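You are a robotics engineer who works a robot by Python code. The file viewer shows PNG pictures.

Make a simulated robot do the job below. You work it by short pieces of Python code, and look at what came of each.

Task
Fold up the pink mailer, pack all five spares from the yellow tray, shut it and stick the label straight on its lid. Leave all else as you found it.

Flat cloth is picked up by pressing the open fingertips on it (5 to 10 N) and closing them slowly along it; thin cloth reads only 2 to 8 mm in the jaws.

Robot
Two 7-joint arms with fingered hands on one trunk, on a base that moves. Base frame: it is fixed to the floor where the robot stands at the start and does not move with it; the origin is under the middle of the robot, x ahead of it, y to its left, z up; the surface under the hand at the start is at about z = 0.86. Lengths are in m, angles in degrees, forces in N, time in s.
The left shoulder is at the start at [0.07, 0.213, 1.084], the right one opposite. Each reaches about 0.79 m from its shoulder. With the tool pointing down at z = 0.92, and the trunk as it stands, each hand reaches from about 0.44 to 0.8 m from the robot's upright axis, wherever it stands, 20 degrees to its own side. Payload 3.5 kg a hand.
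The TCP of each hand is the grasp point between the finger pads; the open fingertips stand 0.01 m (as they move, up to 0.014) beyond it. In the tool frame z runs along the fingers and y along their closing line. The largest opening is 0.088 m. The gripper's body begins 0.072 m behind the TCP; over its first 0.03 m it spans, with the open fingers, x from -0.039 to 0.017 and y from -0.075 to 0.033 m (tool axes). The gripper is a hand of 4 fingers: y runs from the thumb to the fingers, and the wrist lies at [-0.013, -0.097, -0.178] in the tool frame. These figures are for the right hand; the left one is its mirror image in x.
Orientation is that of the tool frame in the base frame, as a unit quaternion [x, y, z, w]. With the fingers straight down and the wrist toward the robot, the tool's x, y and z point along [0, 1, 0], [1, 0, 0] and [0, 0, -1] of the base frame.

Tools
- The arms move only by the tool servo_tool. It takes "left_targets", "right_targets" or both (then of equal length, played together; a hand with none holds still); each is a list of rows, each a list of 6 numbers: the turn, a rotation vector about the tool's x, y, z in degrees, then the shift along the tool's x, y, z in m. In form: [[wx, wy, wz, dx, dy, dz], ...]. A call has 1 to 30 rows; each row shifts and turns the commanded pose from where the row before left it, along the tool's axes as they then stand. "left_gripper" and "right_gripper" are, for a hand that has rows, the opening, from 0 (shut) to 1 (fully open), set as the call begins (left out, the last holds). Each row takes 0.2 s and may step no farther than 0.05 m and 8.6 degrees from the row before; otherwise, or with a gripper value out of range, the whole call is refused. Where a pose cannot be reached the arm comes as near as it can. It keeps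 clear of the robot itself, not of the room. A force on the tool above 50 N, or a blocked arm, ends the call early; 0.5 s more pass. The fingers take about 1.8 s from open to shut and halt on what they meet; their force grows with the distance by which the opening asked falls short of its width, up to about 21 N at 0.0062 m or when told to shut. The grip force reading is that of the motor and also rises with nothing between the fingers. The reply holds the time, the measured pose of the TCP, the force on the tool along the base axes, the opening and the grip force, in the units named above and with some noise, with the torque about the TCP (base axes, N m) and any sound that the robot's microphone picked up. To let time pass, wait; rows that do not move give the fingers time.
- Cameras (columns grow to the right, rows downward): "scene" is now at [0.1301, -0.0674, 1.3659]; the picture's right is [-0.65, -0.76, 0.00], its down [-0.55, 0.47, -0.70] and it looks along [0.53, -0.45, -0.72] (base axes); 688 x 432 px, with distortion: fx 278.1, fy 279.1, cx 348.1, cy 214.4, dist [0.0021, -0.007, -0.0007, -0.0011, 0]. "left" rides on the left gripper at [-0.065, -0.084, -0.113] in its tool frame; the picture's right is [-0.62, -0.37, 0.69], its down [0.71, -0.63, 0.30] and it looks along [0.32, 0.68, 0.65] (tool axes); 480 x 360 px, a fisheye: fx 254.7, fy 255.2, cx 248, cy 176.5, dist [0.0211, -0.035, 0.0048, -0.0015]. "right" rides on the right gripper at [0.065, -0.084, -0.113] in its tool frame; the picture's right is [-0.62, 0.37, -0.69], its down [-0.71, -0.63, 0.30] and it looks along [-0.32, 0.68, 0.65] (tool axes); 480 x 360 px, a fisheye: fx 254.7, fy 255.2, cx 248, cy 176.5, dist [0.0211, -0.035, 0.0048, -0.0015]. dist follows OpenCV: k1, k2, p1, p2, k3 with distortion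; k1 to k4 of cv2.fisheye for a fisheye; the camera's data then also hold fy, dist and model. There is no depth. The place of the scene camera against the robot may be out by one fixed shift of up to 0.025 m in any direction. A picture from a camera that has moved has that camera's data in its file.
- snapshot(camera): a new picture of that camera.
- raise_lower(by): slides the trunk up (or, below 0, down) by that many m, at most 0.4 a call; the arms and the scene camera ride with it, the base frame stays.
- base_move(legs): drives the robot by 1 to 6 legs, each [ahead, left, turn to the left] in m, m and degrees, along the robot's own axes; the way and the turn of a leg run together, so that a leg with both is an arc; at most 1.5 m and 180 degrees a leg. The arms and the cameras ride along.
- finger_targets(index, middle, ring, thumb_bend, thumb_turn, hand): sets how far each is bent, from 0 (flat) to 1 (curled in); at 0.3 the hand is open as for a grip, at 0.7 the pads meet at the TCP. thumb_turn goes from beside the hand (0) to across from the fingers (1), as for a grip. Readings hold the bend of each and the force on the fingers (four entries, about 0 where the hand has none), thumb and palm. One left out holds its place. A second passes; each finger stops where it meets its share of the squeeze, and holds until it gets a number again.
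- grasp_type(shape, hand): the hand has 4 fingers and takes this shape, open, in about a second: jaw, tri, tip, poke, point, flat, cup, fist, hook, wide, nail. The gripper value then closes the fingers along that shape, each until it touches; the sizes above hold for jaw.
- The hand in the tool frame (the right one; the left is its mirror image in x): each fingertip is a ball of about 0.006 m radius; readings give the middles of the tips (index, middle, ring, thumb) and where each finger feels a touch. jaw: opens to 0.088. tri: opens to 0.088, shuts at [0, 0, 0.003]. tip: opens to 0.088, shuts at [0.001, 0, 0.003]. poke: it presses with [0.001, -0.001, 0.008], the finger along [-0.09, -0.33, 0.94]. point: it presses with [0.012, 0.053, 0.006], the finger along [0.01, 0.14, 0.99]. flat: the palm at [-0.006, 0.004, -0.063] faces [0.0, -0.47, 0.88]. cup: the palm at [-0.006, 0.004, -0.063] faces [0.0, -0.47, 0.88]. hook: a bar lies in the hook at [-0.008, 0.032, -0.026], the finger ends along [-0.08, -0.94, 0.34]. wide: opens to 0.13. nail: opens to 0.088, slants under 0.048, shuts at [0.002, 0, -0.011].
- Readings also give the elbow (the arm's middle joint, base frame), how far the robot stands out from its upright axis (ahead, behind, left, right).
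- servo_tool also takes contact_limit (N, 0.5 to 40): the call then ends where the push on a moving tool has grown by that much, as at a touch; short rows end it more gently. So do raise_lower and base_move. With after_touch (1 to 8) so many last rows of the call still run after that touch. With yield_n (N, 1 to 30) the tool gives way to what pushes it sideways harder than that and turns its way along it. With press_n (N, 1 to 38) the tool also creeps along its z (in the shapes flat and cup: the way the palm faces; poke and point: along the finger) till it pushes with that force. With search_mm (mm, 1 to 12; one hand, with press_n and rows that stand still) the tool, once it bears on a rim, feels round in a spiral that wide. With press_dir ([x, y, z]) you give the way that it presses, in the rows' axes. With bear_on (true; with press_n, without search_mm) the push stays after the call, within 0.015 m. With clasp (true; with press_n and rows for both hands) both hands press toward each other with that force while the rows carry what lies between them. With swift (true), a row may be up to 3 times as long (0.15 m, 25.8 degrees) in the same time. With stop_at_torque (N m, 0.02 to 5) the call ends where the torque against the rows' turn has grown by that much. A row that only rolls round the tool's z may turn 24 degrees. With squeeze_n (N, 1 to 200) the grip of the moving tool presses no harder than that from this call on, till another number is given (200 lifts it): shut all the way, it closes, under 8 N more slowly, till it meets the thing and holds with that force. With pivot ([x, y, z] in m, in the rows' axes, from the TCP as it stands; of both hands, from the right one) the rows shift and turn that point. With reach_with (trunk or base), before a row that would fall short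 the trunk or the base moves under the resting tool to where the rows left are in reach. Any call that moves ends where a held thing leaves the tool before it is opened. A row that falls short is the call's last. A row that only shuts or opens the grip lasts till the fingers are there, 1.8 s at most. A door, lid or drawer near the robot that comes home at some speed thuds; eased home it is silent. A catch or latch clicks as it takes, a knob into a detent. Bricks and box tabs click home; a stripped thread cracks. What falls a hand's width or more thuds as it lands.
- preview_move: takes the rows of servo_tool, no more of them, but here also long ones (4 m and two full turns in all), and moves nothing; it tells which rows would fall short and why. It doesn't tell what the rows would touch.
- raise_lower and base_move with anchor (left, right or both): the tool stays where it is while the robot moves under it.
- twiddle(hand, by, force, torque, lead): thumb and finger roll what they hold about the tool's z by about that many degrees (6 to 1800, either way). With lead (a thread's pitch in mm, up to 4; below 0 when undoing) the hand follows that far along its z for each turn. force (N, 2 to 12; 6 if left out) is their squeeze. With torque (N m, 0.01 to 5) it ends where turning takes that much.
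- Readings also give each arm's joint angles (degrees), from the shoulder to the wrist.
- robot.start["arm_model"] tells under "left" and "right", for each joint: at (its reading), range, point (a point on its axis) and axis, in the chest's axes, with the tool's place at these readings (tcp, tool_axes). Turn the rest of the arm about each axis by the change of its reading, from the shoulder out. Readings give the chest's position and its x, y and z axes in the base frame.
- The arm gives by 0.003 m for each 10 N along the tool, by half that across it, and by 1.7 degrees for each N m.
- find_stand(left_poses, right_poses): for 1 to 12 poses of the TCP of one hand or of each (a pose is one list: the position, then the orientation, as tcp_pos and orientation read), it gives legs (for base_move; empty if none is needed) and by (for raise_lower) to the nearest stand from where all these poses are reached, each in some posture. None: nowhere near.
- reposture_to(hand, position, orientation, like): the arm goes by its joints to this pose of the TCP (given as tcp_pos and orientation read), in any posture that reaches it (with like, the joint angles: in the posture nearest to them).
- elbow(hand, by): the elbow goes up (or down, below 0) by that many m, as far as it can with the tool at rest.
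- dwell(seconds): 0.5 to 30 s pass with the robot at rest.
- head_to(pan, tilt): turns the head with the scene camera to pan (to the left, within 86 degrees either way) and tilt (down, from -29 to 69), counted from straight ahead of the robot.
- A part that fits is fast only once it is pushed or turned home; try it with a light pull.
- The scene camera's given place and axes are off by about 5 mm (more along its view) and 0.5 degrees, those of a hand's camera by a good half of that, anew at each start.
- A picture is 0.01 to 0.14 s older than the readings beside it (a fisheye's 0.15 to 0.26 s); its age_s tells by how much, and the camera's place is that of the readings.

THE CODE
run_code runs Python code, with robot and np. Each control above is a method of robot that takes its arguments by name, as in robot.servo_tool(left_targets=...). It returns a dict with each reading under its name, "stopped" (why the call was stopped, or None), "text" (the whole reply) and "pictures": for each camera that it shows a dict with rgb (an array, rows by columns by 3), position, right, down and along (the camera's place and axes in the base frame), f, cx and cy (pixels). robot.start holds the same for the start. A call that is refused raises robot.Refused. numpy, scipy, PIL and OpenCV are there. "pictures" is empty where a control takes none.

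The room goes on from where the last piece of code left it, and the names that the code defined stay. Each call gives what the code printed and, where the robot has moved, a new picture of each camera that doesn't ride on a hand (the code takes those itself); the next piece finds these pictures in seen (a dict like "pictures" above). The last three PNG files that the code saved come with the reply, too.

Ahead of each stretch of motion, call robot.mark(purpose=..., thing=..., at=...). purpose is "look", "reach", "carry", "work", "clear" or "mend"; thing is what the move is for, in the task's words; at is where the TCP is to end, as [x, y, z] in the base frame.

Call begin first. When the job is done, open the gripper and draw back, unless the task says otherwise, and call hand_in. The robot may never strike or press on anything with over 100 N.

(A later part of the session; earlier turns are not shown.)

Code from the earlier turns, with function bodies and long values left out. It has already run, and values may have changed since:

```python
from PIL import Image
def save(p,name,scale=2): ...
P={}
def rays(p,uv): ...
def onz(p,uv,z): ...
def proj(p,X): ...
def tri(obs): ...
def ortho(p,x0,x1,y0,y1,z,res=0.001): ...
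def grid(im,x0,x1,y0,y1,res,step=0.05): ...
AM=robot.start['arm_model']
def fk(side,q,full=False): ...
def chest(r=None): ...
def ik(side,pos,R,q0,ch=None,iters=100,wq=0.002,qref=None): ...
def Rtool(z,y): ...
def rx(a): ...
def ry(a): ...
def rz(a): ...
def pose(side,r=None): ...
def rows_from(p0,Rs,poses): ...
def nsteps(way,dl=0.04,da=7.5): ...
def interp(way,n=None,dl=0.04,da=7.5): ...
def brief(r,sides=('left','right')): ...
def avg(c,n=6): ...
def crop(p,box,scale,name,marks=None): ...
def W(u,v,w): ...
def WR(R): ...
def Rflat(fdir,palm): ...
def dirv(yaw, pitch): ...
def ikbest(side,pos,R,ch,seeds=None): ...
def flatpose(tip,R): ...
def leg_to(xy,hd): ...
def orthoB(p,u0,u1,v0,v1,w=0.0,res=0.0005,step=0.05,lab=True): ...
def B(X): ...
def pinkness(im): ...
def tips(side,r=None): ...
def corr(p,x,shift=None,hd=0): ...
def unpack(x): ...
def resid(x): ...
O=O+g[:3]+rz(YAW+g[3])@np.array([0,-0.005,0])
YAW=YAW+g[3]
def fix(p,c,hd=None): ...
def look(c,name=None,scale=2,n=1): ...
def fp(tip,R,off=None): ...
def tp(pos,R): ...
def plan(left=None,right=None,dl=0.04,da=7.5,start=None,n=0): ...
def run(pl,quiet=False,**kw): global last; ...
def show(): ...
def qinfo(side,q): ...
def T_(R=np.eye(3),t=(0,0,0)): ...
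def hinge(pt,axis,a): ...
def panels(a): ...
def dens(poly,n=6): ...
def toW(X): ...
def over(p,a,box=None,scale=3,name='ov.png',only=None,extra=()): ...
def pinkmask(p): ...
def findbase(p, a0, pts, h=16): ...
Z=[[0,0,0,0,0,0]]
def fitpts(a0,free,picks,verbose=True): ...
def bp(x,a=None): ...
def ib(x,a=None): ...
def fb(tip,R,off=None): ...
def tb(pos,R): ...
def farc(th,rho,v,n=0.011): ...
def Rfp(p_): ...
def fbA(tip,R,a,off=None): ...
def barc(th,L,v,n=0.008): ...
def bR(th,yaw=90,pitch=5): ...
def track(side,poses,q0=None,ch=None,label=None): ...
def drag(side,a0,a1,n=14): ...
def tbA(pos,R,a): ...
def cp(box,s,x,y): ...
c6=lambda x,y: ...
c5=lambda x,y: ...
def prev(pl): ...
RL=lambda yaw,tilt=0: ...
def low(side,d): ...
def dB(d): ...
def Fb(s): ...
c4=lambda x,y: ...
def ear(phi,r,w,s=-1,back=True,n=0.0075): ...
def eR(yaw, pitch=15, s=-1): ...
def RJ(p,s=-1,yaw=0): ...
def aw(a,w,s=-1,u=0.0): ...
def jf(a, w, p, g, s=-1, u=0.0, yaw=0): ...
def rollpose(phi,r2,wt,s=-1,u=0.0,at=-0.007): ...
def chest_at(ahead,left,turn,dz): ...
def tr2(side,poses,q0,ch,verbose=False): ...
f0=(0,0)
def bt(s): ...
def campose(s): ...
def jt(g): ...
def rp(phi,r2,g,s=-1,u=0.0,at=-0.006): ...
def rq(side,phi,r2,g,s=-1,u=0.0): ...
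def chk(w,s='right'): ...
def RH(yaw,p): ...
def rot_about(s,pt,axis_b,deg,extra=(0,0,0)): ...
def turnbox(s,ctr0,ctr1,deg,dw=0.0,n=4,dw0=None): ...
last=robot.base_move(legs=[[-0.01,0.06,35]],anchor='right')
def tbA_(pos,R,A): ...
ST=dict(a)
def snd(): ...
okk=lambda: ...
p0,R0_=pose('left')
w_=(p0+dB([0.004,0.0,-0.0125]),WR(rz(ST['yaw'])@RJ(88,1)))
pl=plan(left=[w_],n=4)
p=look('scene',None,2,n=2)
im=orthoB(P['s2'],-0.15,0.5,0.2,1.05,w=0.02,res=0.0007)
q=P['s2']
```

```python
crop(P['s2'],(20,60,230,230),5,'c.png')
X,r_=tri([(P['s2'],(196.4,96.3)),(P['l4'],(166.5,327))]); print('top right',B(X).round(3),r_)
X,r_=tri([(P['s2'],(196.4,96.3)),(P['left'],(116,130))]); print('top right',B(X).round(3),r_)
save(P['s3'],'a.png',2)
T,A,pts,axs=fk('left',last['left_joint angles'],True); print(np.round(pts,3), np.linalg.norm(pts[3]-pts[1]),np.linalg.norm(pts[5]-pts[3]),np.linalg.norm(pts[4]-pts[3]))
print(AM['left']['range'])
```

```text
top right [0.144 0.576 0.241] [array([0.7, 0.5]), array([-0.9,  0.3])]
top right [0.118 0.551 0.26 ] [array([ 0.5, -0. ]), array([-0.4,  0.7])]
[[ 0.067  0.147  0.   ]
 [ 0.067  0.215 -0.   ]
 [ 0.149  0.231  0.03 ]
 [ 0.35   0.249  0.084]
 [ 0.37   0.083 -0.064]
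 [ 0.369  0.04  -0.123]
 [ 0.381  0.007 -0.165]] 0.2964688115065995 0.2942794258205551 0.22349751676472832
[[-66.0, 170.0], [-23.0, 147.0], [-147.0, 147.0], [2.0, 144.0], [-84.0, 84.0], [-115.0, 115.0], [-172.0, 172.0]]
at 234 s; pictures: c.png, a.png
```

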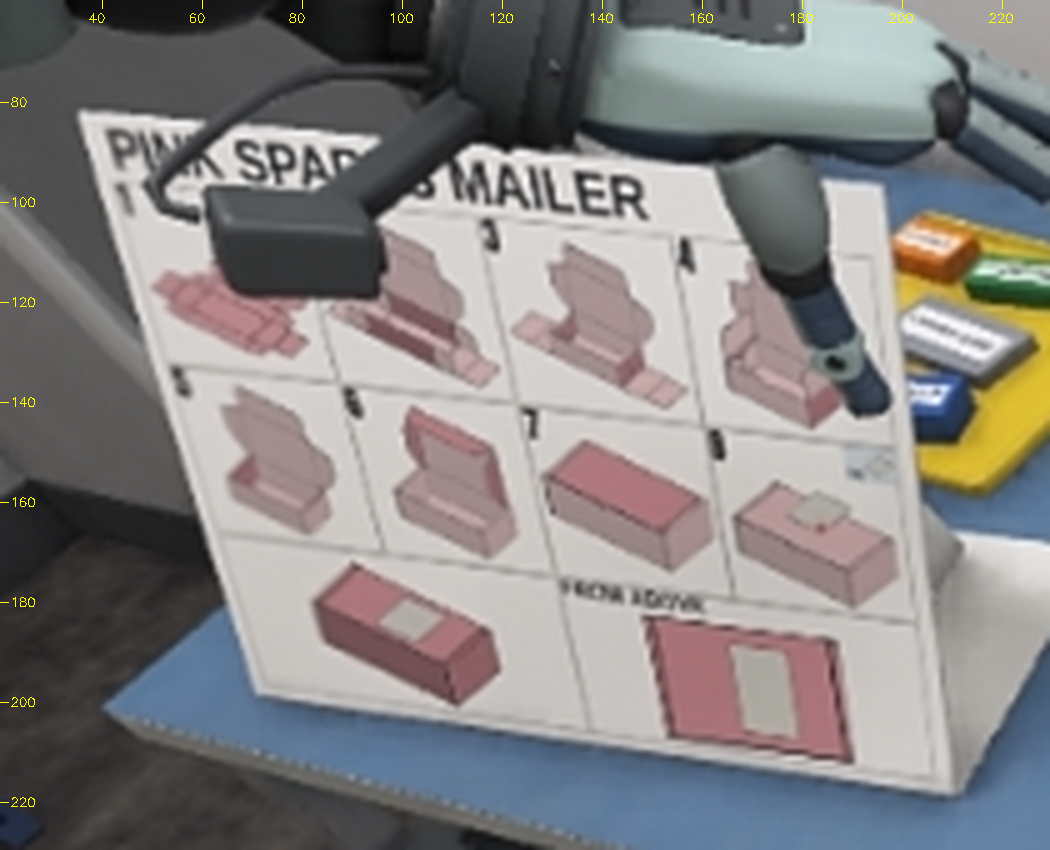

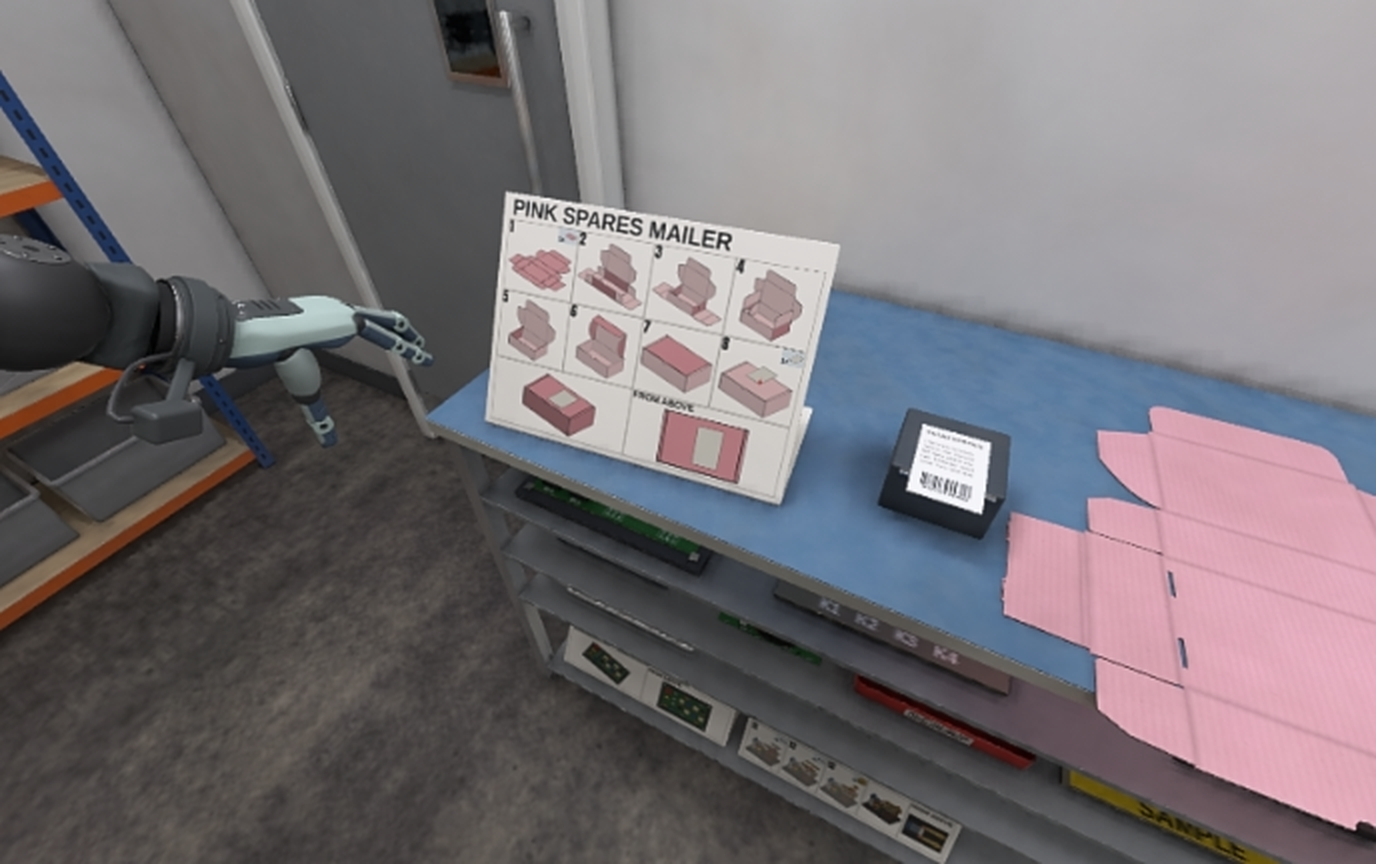

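```python
CARD=np.array([[-0.038,0.533,0],[-0.076,0.959,0],[0.080,0.977,0.262],[0.118,0.551,0.262]])
cs=np.array([CARD[0]+(CARD[1]-CARD[0])*a_+(CARD[3]-CARD[0])*b_ for a_ in np.linspace(0,1,30) for b_ in np.linspace(0,1,20)])
def segd(Pts,a_,b_):
    d=b_-a_; t=np.clip((Pts-a_)@d/(d@d),0,1); return np.linalg.norm(Pts-(a_+t[:,None]*d),axis=1).min()
def clr(side,q,ch,Pts=None):
    Pts=cs if Pts is None else Pts
    T,A,pts,axs=fk(side,q,True); c,C=ch; X=B(c+pts@C.T); Tt=B(c+C@T); Ab=rz(YAW).T@C@A; sg=1 if side=='right' else -1
    cam=Tt+Ab@[0.07*sg,-0.09,-0.118]
    return np.array([segd(Pts,X[1],X[3])-0.055,segd(Pts,X[3],X[5])-0.045,segd(Pts,X[5],Tt)-0.045,segd(Pts,cam,cam+Ab@[-0.02*sg,0,-0.04])-0.03])
def stand(u,v,hd,w=0.41): return W(u,v,w),WR(rz(hd))
def swivel(side,q,ch):
    T,A,pts,axs=fk(side,q,True); d=pts[5]-pts[1]; d/=np.linalg.norm(d); e=pts[3]-pts[1]; e-=d*(e@d); up=np.array([0,0,1.])-d*d[2]; up/=np.linalg.norm(up)
    return np.degrees(np.arctan2(np.cross(d,up)@e,up@e))
G={'orange':tp([0.385,0.79,0.018],RH(0,90)),'green':tp([0.365,0.70,0.018],RH(10,90)),'grey':tp([0.285,0.71,0.015],RH(-15,100)),'white':tp([0.29,0.82,0.015],RH(0,100)),'blueL':tp([0.215,0.70,0.02],RH(-80,90)),'blueR':tp([0.215,0.70,0.02],RH(100,90)),
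   'boxR':tp([0.0,0.03,0.02],RH(-90,90)),'boxL':tp([0.0,0.15,0.02],RH(-90,90))}
for st in [(-0.42,0.54,-52),(-0.42,0.5,-40),(-0.42,0.62,-70)]:
    ch=stand(*st); print(st,'shoulder',B(ch[0]+ch[1]@[0.067,0.215,0]).round(2))
    for k,(p_,R_) in G.items():
        q,e,ea,mg=ikbest('left',p_,R_,ch,seeds=[[100,80,40,70,0,0,0],[130,60,60,70,0,-30,-60]])
        print('  ',k,'err %.0f %.0f'%(e*1000,ea),q.round().astype(int),'sw %.0f'%swivel('left',q,ch),clr('left',q,ch).round(3))
q=P['s2']
for z in (0.2,0.25,0.3):
    print(z,[( (onz(q,[uv],z)[0]-[0.0147,-0.3589,0])[:2]).round(3).tolist() for uv in [(326,388),(364,388),(391,398),(405,415),(411,431),(298,405),(284,431)]])
```

```text
(-0.42, 0.54, -52) shoulder [-0.21  0.62  0.41]
   orange err 0 0 [ 81  72   0  39 -18 -11  -7] sw -2 [0.057 0.017 0.158 0.181]
   green err 0 0 [107  60 -15  65   0   3   1] sw 1 [0.109 0.039 0.13  0.164]
   grey err 0 0 [ 83  96  60  76  28   0 -69] sw -51 [0.099 0.    0.091 0.1  ]
   white err 0 0 [ 69  98  62  65  21  -8 -57] sw -38 [0.109 0.004 0.098 0.12 ]
   blueL err 0 0 [  55   99   70   75    4  -40 -118] sw -39 [ 0.118 -0.004  0.086  0.058]
   blueR err 0 0 [103  55  13  73  65 -17  75] sw -8 [0.107 0.014 0.079 0.157]
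   boxR err 0 0 [ 84  -9  10  33  -8 -19 -28] sw -18 [0.222 0.238 0.376 0.4  ]
   boxL err 0 0 [102   7  16  82  -8   6 -44] sw -22 [0.208 0.207 0.258 0.284]
(-0.42, 0.5, -40) shoulder [-0.23  0.62  0.41]
   orange err 0 0 [ 65  59  25  18 -11 -25 -15] sw -27 [ 0.034 -0.024  0.158  0.181]
   green err 0 0 [97 50 -1 56  4 -2 -3] sw -4 [0.096 0.024 0.13  0.164]
   grey err 0 0 [111  55 -17  70 -14  -8 -27] sw -5 [0.132 0.021 0.091 0.1  ]
   white err 0 0 [104  63 -21  57 -18 -13 -14] sw 2 [0.109 0.014 0.098 0.12 ]
   blueL err 0 0 [109  71  -9  64 -35 -40 -89] sw -21 [ 0.113 -0.001  0.086  0.058]
   blueR err 0 0 [ 97  41  18  65  65 -21  70] sw -4 [0.099 0.004 0.079 0.157]
   boxR err 0 0 [ 76 -20   8  17  -9 -28 -30] sw -33 [0.219 0.231 0.376 0.4  ]
   boxL err 0 0 [ 99   2  27  78  -2   2 -53] sw -31 [0.188 0.189 0.258 0.284]
(-0.42, 0.62, -70) shoulder [-0.2   0.63  0.41]
   orange err 0 0 [ 62  95  36  51  -7  -8 -23] sw -12 [0.079 0.036 0.158 0.181]
   green err 0 0 [ 72  99  59  69  24  13 -32] sw -38 [0.088 0.03  0.13  0.164]
   grey err 0 0 [ 52 108  67  83  10  -1 -50] sw -31 [0.13  0.025 0.091 0.1  ]
   white err 0 0 [ 44 107  53  72  -5  -7 -30] sw -11 [0.131 0.029 0.098 0.12 ]
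   blueL err 0 0 [ 38 104  51  76 -42 -30 -89] sw -12 [0.123 0.018 0.086 0.058]
   blueR err 7 4 [ -5  91 145  78  82   4  69] sw -36 [0.082 0.01  0.067 0.146]
   boxR err 0 0 [ 82   5   5  27 -13 -21 -19] sw -16 [0.212 0.229 0.376 0.4  ]
   boxL err 0 0 [103  20  10  81  -9   7 -40] sw -18 [0.209 0.211 0.258 0.284]
0.2 [[0.259, 0.086], [0.261, -0.061], [0.23, -0.164], [0.178, -0.211], [0.131, -0.228], [0.203, 0.188], [0.124, 0.228]]
0.25 [[0.254, 0.083], [0.256, -0.059], [0.226, -0.157], [0.176, -0.203], [0.131, -0.219], [0.2, 0.18], [0.125, 0.219]]
0.3 [[0.249, 0.079], [0.251, -0.056], [0.223, -0.151], [0.175, -0.195], [0.131, -0.21], [0.197, 0.173], [0.125, 0.21]]
at 234 s; pictures: none, as the robot has not moved
```

```python
X,r_=tri([(P['s2'],cp(f0,2,874,753)),(P['s0.png'],cp(f0,2,799,712))]); print('low shelf corner',B(X).round(3),r_)
q=P['s2']
for nm,uv in [('edge',(550,335)),('edge',(300,269)),('edge',(42,202))]: print(nm,B(onz(q,[uv],O[2]-0.002)[0]).round(3))
TG=dict(ST,u=0.02,v=-0.04,yaw=-32)
ch=stand(-0.43,0.23,-32,0.34); print('shoulder',B(ch[0]+ch[1]@[0.067,0.215,0]).round(2))
dv=-0.38
G={'rim':tp([0.27,0.635,0.012],RH(80,72)),'rim2':tp([0.27,0.635,0.012],RH(80,85)),'rimEnd':tp([0.26,0.635+dv,0.012],RH(80,72)),
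 'orange':tp([0.375,0.79+dv,0.018],RH(0,80)),'green':tp([0.355,0.70+dv,0.018],RH(10,80)),'grey':tp([0.275,0.71+dv,0.015],RH(-15,85)),'white':tp([0.28,0.82+dv,0.015],RH(0,85)),'blue':tp([0.205,0.70+dv,0.02],RH(10,90)),
 'boxR':tbA_([0.0,-0.06,0.02],RH(0,90),TG),'boxL':tbA_([0.0,0.06,0.02],RH(0,90),TG),'boxR90':tbA_([0.0,-0.06,0.02],RH(-90,90),TG),'wall':tbA_([0,0.123,0.021],RJ(88,1),TG)}
for k,(p_,R_) in G.items():
    q,e,ea,mg=ikbest('left',p_,R_,ch,seeds=[[100,60,20,70,0,0,0],[130,60,60,70,0,-30,-60]])
    print('  ',k,'err %.0f %.0f'%(e*1000,ea),q.round().astype(int),'sw %.0f'%swivel('left',q,ch),clr('left',q,ch).round(3))
```

```text
low shelf corner [-0.115 -0.254 -0.75 ] [array([0. , 0.1]), array([-0. , -0.1])]
edge [-0.13  -0.299 -0.002]
edge [-0.116  0.252 -0.002]
edge [-0.103  1.035 -0.002]
shoulder [-0.26  0.38  0.34]
   rim err 0 0 [ 91  41   5  45  57 -10  40] sw 19 [0.112 0.054 0.12  0.195]
   rim2 err 0 0 [ 98  46   4  46  50 -17  34] sw 10 [0.103 0.021 0.102 0.181]
   rimEnd err 0 0 [ 77  -8 -45  24  28 -80  92] sw 74 [0.29  0.312 0.336 0.453]
   orange err 0 0 [107  41  -2  62   0   5 -12] sw -9 [0.137 0.085 0.157 0.228]
   green err 0 0 [106  30   9  67  23  11   2] sw -11 [0.185 0.168 0.231 0.312]
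   grey err 0 0 [118  56  17  90  14  16 -42] sw -39 [0.13  0.081 0.151 0.224]
   white err 0 0 [123  41 -19  89  -6  15 -13] sw -5 [0.174 0.057 0.082 0.157]
   blue err 0 0 [124  35   7 105  32  23   9] sw -20 [0.209 0.164 0.188 0.265]
   boxR err 0 0 [104 -11  51  83  53  18   6] sw -36 [0.342 0.405 0.542 0.614]
   boxL err 0 0 [112   5  39 101  41  24   2] sw -31 [0.316 0.337 0.433 0.504]
   boxR90 err 0 0 [105  -8  17  67 -25 -29 -65] sw -22 [0.333 0.375 0.516 0.49 ]
   wall err 0 0 [108  12   3  75 -39 -34 -77] sw -17 [0.271 0.281 0.363 0.333]
at 234 s; pictures: none, as the robot has not moved
```

```python
p=look('scene',None,2)
T,A,pts,axs=fk('right',last['right_joint angles'],True); c,C=chest(); X=c+pts@C.T
def ring(x,r):
    d=x-p['position']; d/=np.linalg.norm(d); e1=np.cross(d,[0,0,1]); e1/=np.linalg.norm(e1); e2=np.cross(d,e1)
    return np.array([x+r*(np.cos(t)*e1+np.sin(t)*e2) for t in np.linspace(0,6.3,30)])
crop(p,(440,130,688,290),5,'c.png',[ring(X[3]+(X[5]-X[3])*k,0.035) for k in (0,0.25,0.5,0.75,1)]+[X[[3,5,6]]])
def elb(S_,Wr,sw):
    d=Wr-S_; L=np.linalg.norm(d); d=d/L; r=np.sqrt(max(0.295**2-L*L/4,0)); up=np.array([0,0,1.])-d*d[2]; up/=np.linalg.norm(up)
    return (S_+Wr)/2+r*(np.cos(np.radians(sw))*up+np.sin(np.radians(sw))*np.cross(d,up)),L
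Sh=np.array([-0.185,0.65,0.41])
for k,pos,R in [('orange',[0.385,0.79,0.018],RH(0,pt)) for pt in (80,90,100)]+[('green',[0.365,0.70,0.018],RH(10,90))]+[('grey',[0.285,0.71,0.015],RH(-15,pt)) for pt in (90,100,108)]+[('white',[0.29,0.82,0.015],RH(0,pt)) for pt in (100,108)]+[('blue',[0.215,0.70,0.02],R) for R in (RH(-80,90),ry(15)@RH(-80,90),ry(15)@RH(-80,105),RH(190,90))]:
    Wr=np.array(pos)+R@[0.013,-0.097,-0.178]; o=[]
    for sw in (-45,-25,0,20):
        E,L=elb(Sh,Wr,sw); o.append(min(segd(cs,E,Wr)-0.035,segd(cs,Sh,E)-0.055))
    print(k,Wr.round(2),'L %.2f'%L,np.round(o,3))
for q in ([133,32,26,75,-15,-48,-64],[159,43,9,101,-12,-45,-71],[110,11,47,114,11,13,-68],[119,39,16,95,-3,-39,-114],[105,13,31,73,-4,-50,-109]): print(q,round(swivel('left',q,None)))
```

```text
orange [0.26 0.8  0.18] L 0.52 [0.016 0.035 0.048 0.049]
orange [0.29 0.8  0.2 ] L 0.54 [0.034 0.051 0.062 0.062]
orange [0.32 0.8  0.21] L 0.56 [0.04  0.054 0.063 0.062]
green [0.27 0.7  0.2 ] L 0.50 [0.042 0.058 0.064 0.06 ]
grey [0.19 0.75 0.19] L 0.45 [0.005 0.02  0.03  0.03 ]
grey [0.23 0.74 0.21] L 0.47 [0.029 0.044 0.052 0.051]
grey [0.25 0.73 0.21] L 0.49 [0.045 0.06  0.068 0.066]
white [0.23 0.83 0.21] L 0.49 [0.02  0.037 0.05  0.053]
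white [0.25 0.83 0.21] L 0.51 [0.034 0.052 0.064 0.066]
blue [0.21 0.8  0.2 ] L 0.47 [0.012 0.029 0.04  0.043]
blue [0.26 0.8  0.19] L 0.51 [0.027 0.045 0.057 0.058]
blue [0.27 0.75 0.21] L 0.51 [0.046 0.062 0.072 0.07 ]
blue [0.31 0.7  0.2 ] L 0.54 [0.047 0.062 0.069 0.065]
[133, 32, 26, 75, -15, -48, -64] -44
[159, 43, 9, 101, -12, -45, -71] -47
[110, 11, 47, 114, 11, 13, -68] -48
[119, 39, 16, 95, -3, -39, -114] -35
[105, 13, 31, 73, -4, -50, -109] -36
at 234 s; pictures: c.png
```

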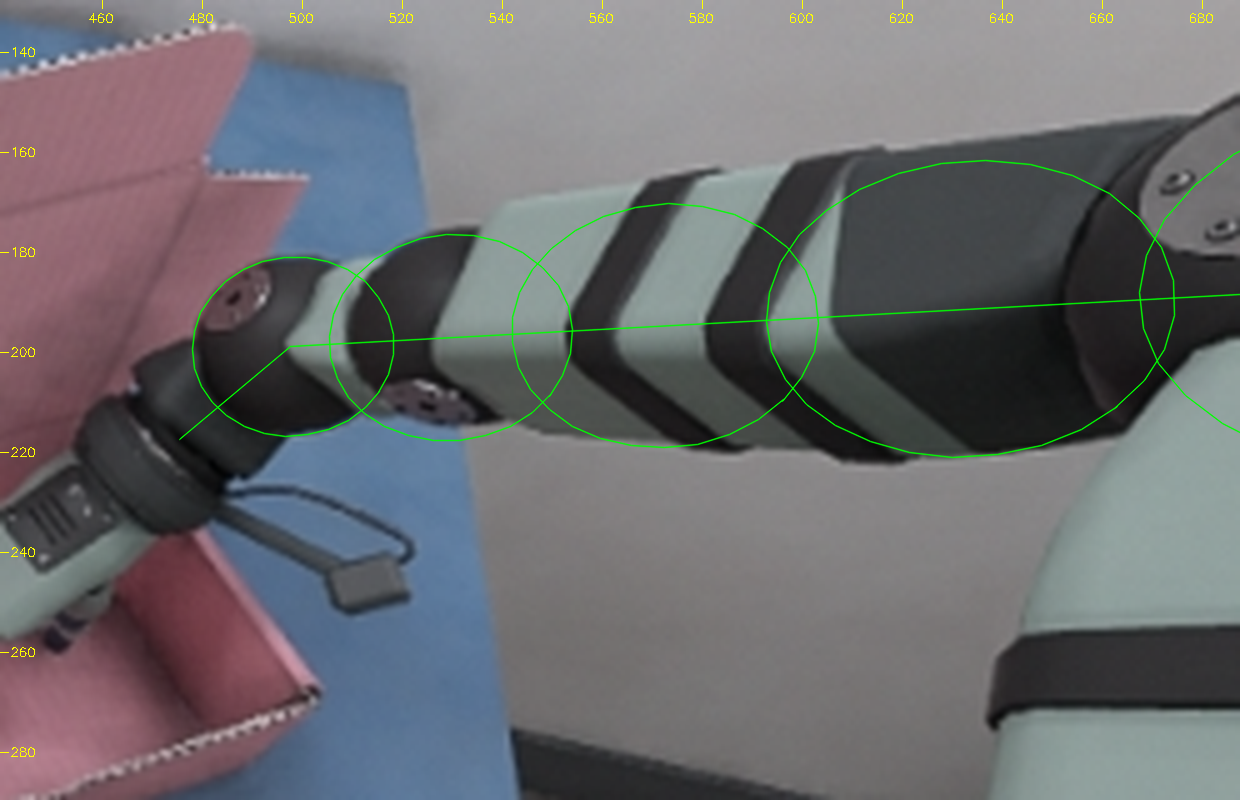

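```python
pR,RR=pose('right'); pL,RLc=pose('left')
wr=[(pR+[0,0,0.075],RR),(pR+dB([-0.015,0,0.115]),RR),tp([-0.13,-0.17,0.13],RH(95,88))]
wl=[(pL+[0,0,0.004],RLc)]+turnbox('left',(ST['u'],ST['v']),(-0.005,0.09),-42,dw=0.004,n=6)
ll=plan(left=wl,dl=0.014,da=4)['left_targets']; rr=plan(right=wr,dl=0.035)['right_targets']
pl={'left_targets':Z*3+ll}; pl['right_targets']=rr+Z*(len(ll)+3-len(rr))
print(len(ll),len(rr))
robot.mark(purpose='carry',thing='pink mailer',at=wl[-1][0].round(3).tolist())
if prev(pl): run(pl,left_gripper=0.0,squeeze_n=200)
p=look('scene','s3b',2,n=2)
pl_=look('left','l2',2)
```

```text
15 8
18 rows: ['every row is in reach']
t 234.7 stopped: stopped in row 3 (right hand): the held thing left the tool; the commanded pose is now the measured one
  left tcpB [-0.1109  0.0682  0.0218] F_B [-1.8 -0.1  1.4] w 0.0092 ff [10.1, 4.2, 1.4, 0.0, 17.2, 0.0] q [110  11  47 114  11  13 -67]
     tips [[-0.1103, 0.0581, 0.0184], [-0.0969, 0.065, 0.0203], [-0.0852, 0.0714, 0.0228], [-0.1148, 0.0746, 0.0202]]
  right tcpB [-0.027  -0.0607  0.0312] F_B [-0.   0.9  0. ] w 0.0699 ff [0.0, 0.0, 0.0, 0.0, 0.0, 0.0] q [ 122   30   13   94   -5  -51 -123]
     tips [[-0.0555, -0.03, 0.0299], [-0.0434, -0.0224, 0.0296], [-0.0328, -0.0124, 0.0322], [-0.0029, -0.0942, 0.0277]]
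  ! left joints allow a turn about the tool's z of: [110.0, -90.0]
  ! right joints allow a turn about the tool's z of: [340.0, -90.0]
  ! stops so far: 1, the hardest at 52 N
  ! stopped in row 3 (right hand): the held thing left the tool; the commanded pose is now the measured one
at 235 s; pictures: scene, s3b.png, l2.png
```

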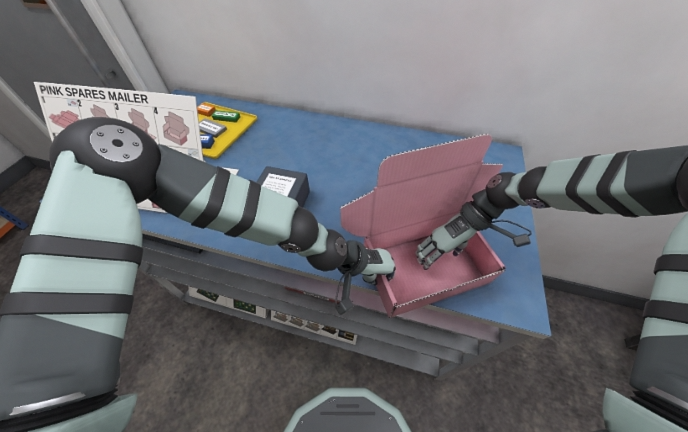

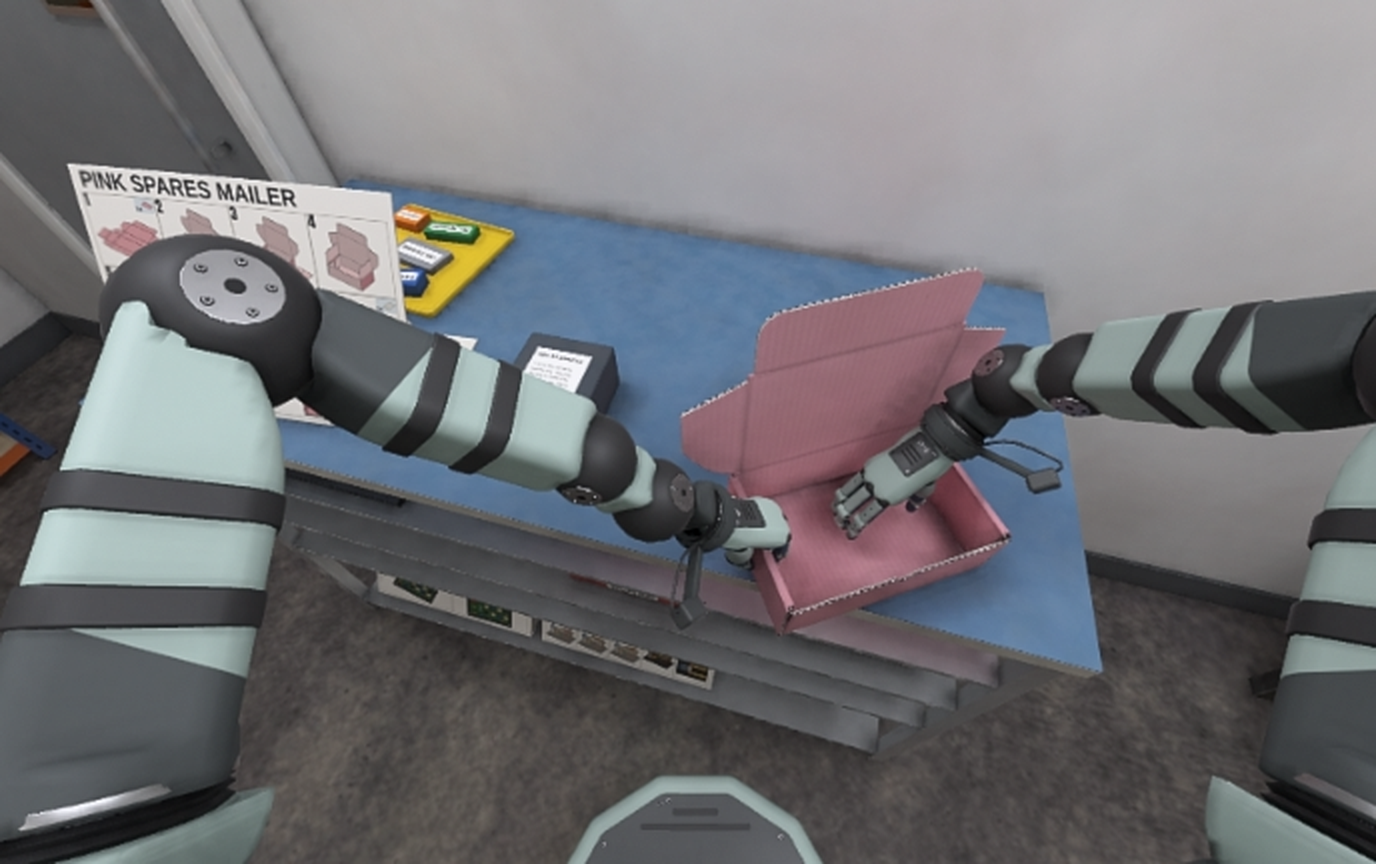

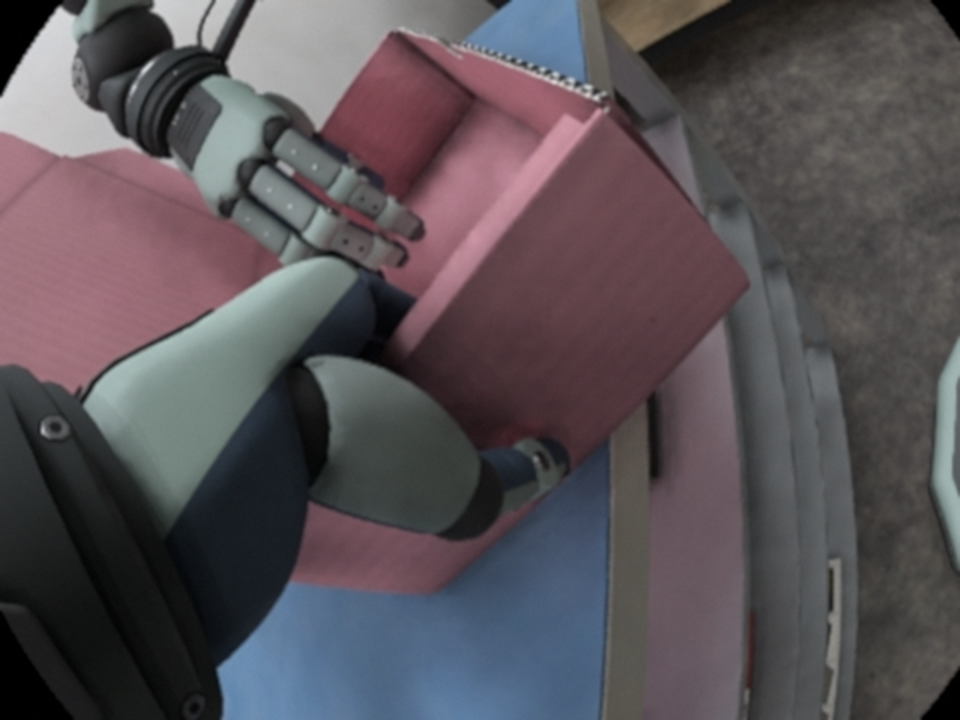

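```python
print(last['time'], robot.snapshot(camera='right')['pictures']['right']['position'], B(campose('right')).round(4), B(campose('left')).round(4))
pR,RR=pose('right'); pL,RLc=pose('left')
same=np.linalg.norm(campose('right')-pR)<0.004 and np.linalg.norm(campose('left')-pL)<0.004
print('poses as last read:',same)
wr=[(pR+[0,0,0.055],RR),(pR+dB([-0.015,0,0.092]),RR),tp([-0.13,-0.17,0.13],RH(95,88))]
wl=[(pL+[0,0,0.003],RLc)]+turnbox('left',(ST['u'],ST['v']),(-0.005,0.09),-42,dw=0.003,n=6)
ll=plan(left=wl,dl=0.014,da=4)['left_targets']; rr=plan(right=wr,dl=0.035)['right_targets']
pl={'left_targets':Z*3+ll}; pl['right_targets']=rr+Z*(len(ll)+3-len(rr))
robot.mark(purpose='carry',thing='pink mailer',at=wl[-1][0].round(3).tolist())
if same and prev(pl): run(pl)
p=look('scene','s3b',2,n=2)
pl_=look('left','l2',2)
```

```text
234.7 [ 0.4369 -0.6694  1.0062] [-0.0269 -0.06    0.0318] [-0.111   0.0688  0.0212]
poses as last read: True
17 rows: ['every row is in reach']
t 239.4 stopped: None
  left tcpB [0.0154 0.2105 0.0252] F_B [-0.1 -0.6  0. ] w 0.0091 ff [10.0, 3.7, 1.7, 0.1, 15.6, 0.0] q [ 100    8   34   54   -4  -62 -106]
     tips [[0.0091, 0.2026, 0.0218], [0.0238, 0.2006, 0.0243], [0.0368, 0.1975, 0.0258], [0.0156, 0.2168, 0.0218]]
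  right tcpB [-0.1328 -0.1682  0.1293] F_B [ 0.2 -0.1  0.2] w 0.0699 ff [0.0, 0.1, 0.0, 0.1, 0.0, 0.0] q [ 170   36  -31  130  -14  -39 -111]
     tips [[-0.1413, -0.1271, 0.1285], [-0.127, -0.1269, 0.1283], [-0.1128, -0.1238, 0.1311], [-0.1295, -0.2092, 0.1253]]
  ! left joints allow a turn about the tool's z of: [30.0, -180.0]
  ! right joints allow a turn about the tool's z of: [40.0, -90.0]
  ! stops so far: 1, the hardest at 52 N
at 239 s; pictures: scene, s3b.png, l2.png
```

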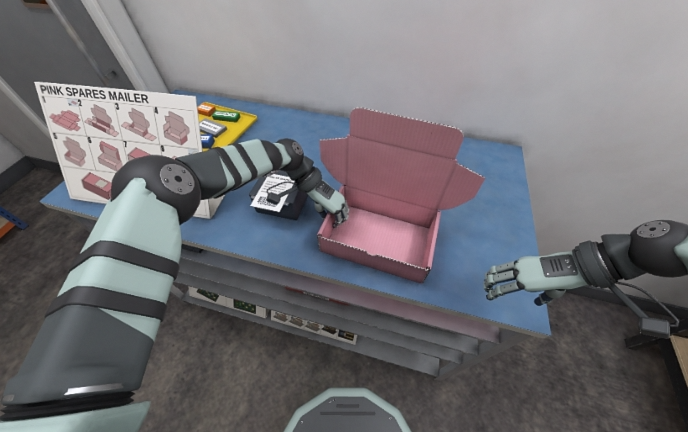

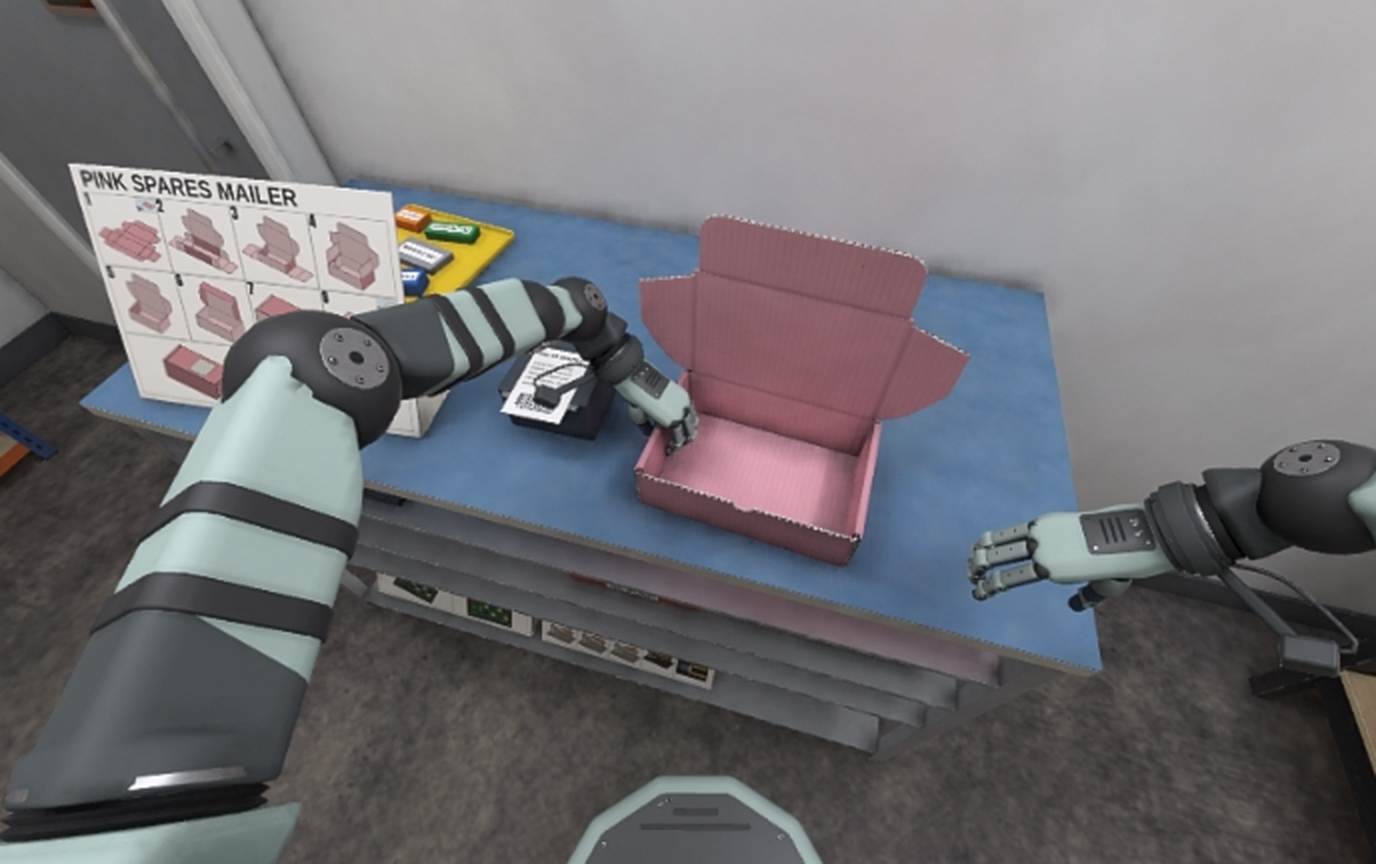

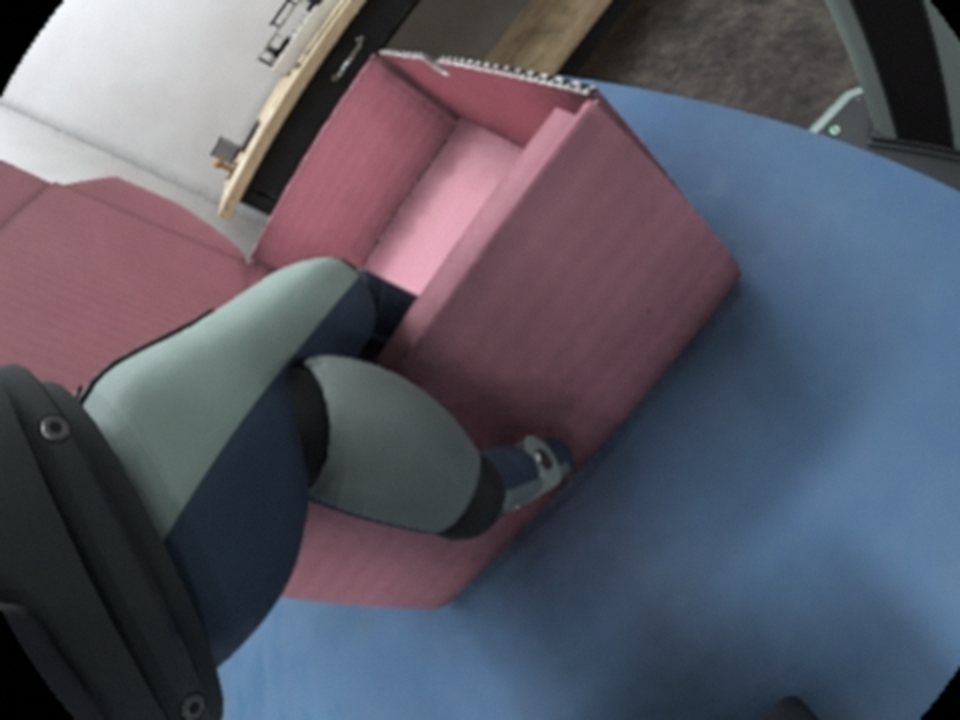

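```python
def rob():
    x,y,h=last['robot x, y, heading']; b=B([x,y,0]); return np.array([b[0],b[1],h-YAW])
def leg_to(u,v,hd):
    r=rob(); d=np.array([u-r[0],v-r[1]]); t=hd-r[2]; k=1 if abs(t)<1e-3 else np.sin(np.radians(t/2))/np.radians(t/2)
    b=rz(-(r[2]+t/2))[:2,:2]@d/k; return [round(float(b[0]),4),round(float(b[1]),4),round(float(t),2)]
def armclr(s='left'):
    q=last[s+'_joint angles']; print('rob',rob().round(3),'chest w',B(chest()[0])[2].round(3),'elbow',B(last[s+'_elbow']).round(3),'swivel',round(swivel(s,q,None)),'clear',clr(s,q,chest()).round(3))
armclr()
lg=leg_to(-0.47,0.38,-35); print(lg)
robot.mark(purpose='carry',thing='pink mailer',at=pose('left')[0].round(3).tolist())
last=robot.base_move(legs=[lg],anchor='left'); show(); armclr()
if last['stopped'] is None:
    up=last['trunk travel left (down, up)'][1]; print(up)
    last=robot.raise_lower(by=round(up-0.002,3),anchor='left'); show(); armclr()
p=look('scene','s4b',2,n=2)
```

```text
rob [-0.511  0.037 13.997] chest w 0.319 elbow [-0.215  0.35   0.346] swivel -37 clear [0.324 0.19  0.19  0.205]
[-0.0232, 0.3558, -49.0]
t 246.9 stopped: None
  left tcpB [0.0131 0.2034 0.0252] F_B [0.1 0.2 0.5] w 0.0088 ff [10.4, 4.2, 0.9, 0.1, 15.4, 0.1] q [116  38  32 104   6 -10 -88]
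     tips [[0.0068, 0.1955, 0.0217], [0.0202, 0.1942, 0.0247], [0.0353, 0.1913, 0.0267], [0.0148, 0.2106, 0.023]]
  right tcpB [-0.3754 -0.0494  0.1293] F_B [-0.8  0.8 -0.6] w 0.0699 ff [0.0, 0.1, 0.1, 0.1, 0.0, 0.1] q [ 169   36  -31  130  -14  -39 -112]
     tips [[-0.3502, -0.0159, 0.1284], [-0.3405, -0.0265, 0.1282], [-0.3289, -0.0351, 0.131], [-0.4041, -0.0789, 0.1253]]
  ! stops so far: 1, the hardest at 52 N
rob [ -0.474   0.371 -34.903] chest w 0.321 elbow [-0.008  0.517  0.403] swivel -46 clear [0.137 0.124 0.198 0.212]
0.094
t 249.0 stopped: None
  left tcpB [0.0132 0.2028 0.0236] F_B [-0.   0.9 -0.1] w 0.0086 ff [10.3, 4.0, 0.7, 0.0, 15.3, 0.0] q [ 99  34  32  94  -2  -7 -93]
     tips [[0.007, 0.1955, 0.02], [0.0203, 0.1935, 0.0231], [0.0354, 0.1905, 0.0251], [0.015, 0.2099, 0.0214]]
  right tcpB [-0.3757 -0.0489  0.221 ] F_B [ 0.8  0.4 -0.3] w 0.0699 ff [0.0, 0.0, 0.0, 0.0, 0.1, 0.0] q [ 169   36  -31  130  -14  -38 -112]
     tips [[-0.3505, -0.0154, 0.2201], [-0.3408, -0.026, 0.2199], [-0.3292, -0.0347, 0.2227], [-0.4044, -0.0785, 0.217]]
  ! stops so far: 1, the hardest at 52 N
rob [ -0.474   0.371 -34.903] chest w 0.413 elbow [0.001 0.486 0.43 ] swivel -44 clear [0.157 0.139 0.197 0.211]
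at 249 s; pictures: scene, s4b.png
```

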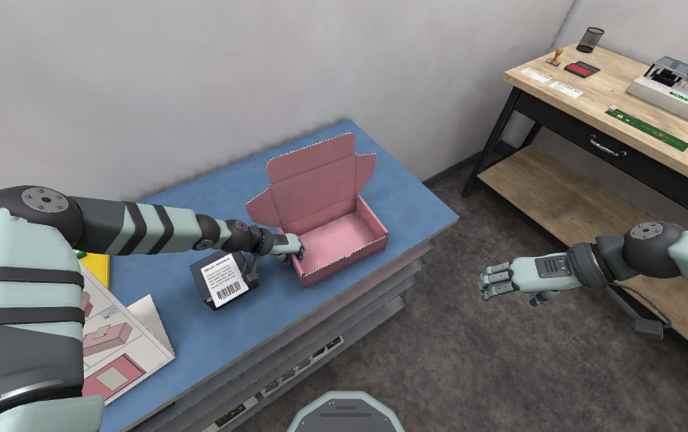

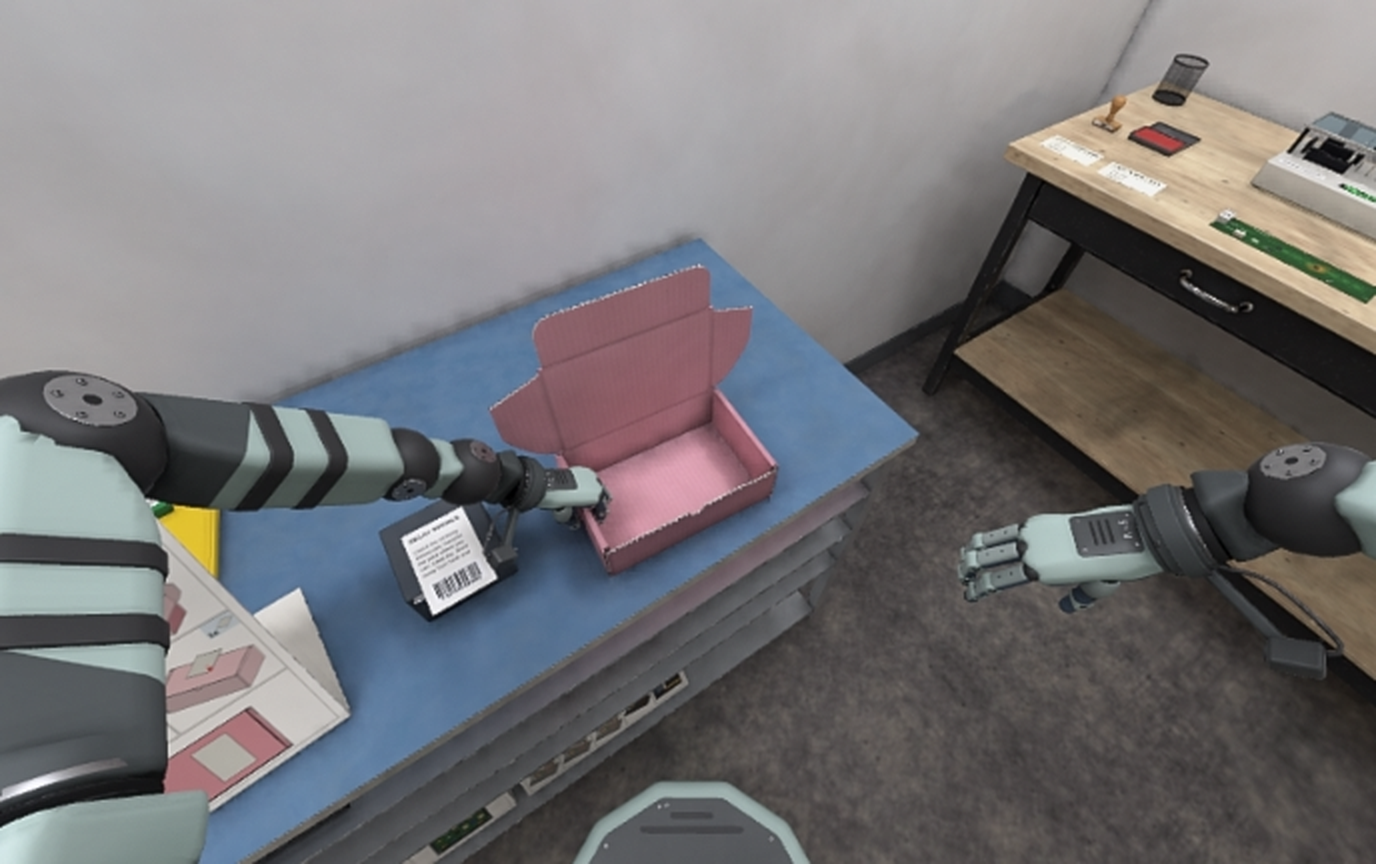

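```python
P['l4b']=look('left',None,2)
lg=leg_to(-0.397,0.635,-70); print(lg)
last=robot.base_move(legs=[lg],anchor='left'); show(); armclr()
p=look('scene','s5b',2,n=2)
pl_=look('left','l5b',2)
```

```text
[-0.1648, 0.2259, -35.1]
t 255.4 stopped: None
  left tcpB [0.0128 0.2016 0.0248] F_B [-0.8 -0.3  0.1] w 0.0084 ff [11.2, 3.5, 0.8, 0.0, 15.7, 0.0] q [ 99  43  33  92   3   8 -72]
     tips [[0.0035, 0.1957, 0.0231], [0.0189, 0.1921, 0.0245], [0.0329, 0.1899, 0.026], [0.0132, 0.2111, 0.0219]]
  right tcpB [-0.556   0.2305  0.221 ] F_B [-0.4  0.2 -0.7] w 0.0699 ff [0.1, 0.0, 0.0, 0.0, 0.1, 0.0] q [ 169   36  -31  130  -14  -38 -112]
     tips [[-0.5161, 0.2435, 0.2201], [-0.5143, 0.2293, 0.22], [-0.5097, 0.2155, 0.2227], [-0.5964, 0.2227, 0.217]]
  ! stops so far: 1, the hardest at 52 N
rob [ -0.399   0.631 -69.703] chest w 0.412 elbow [0.085 0.49  0.425] swivel -45 clear [0.122 0.113 0.199 0.213]
at 255 s; pictures: scene, s5b.png, l5b.png
```

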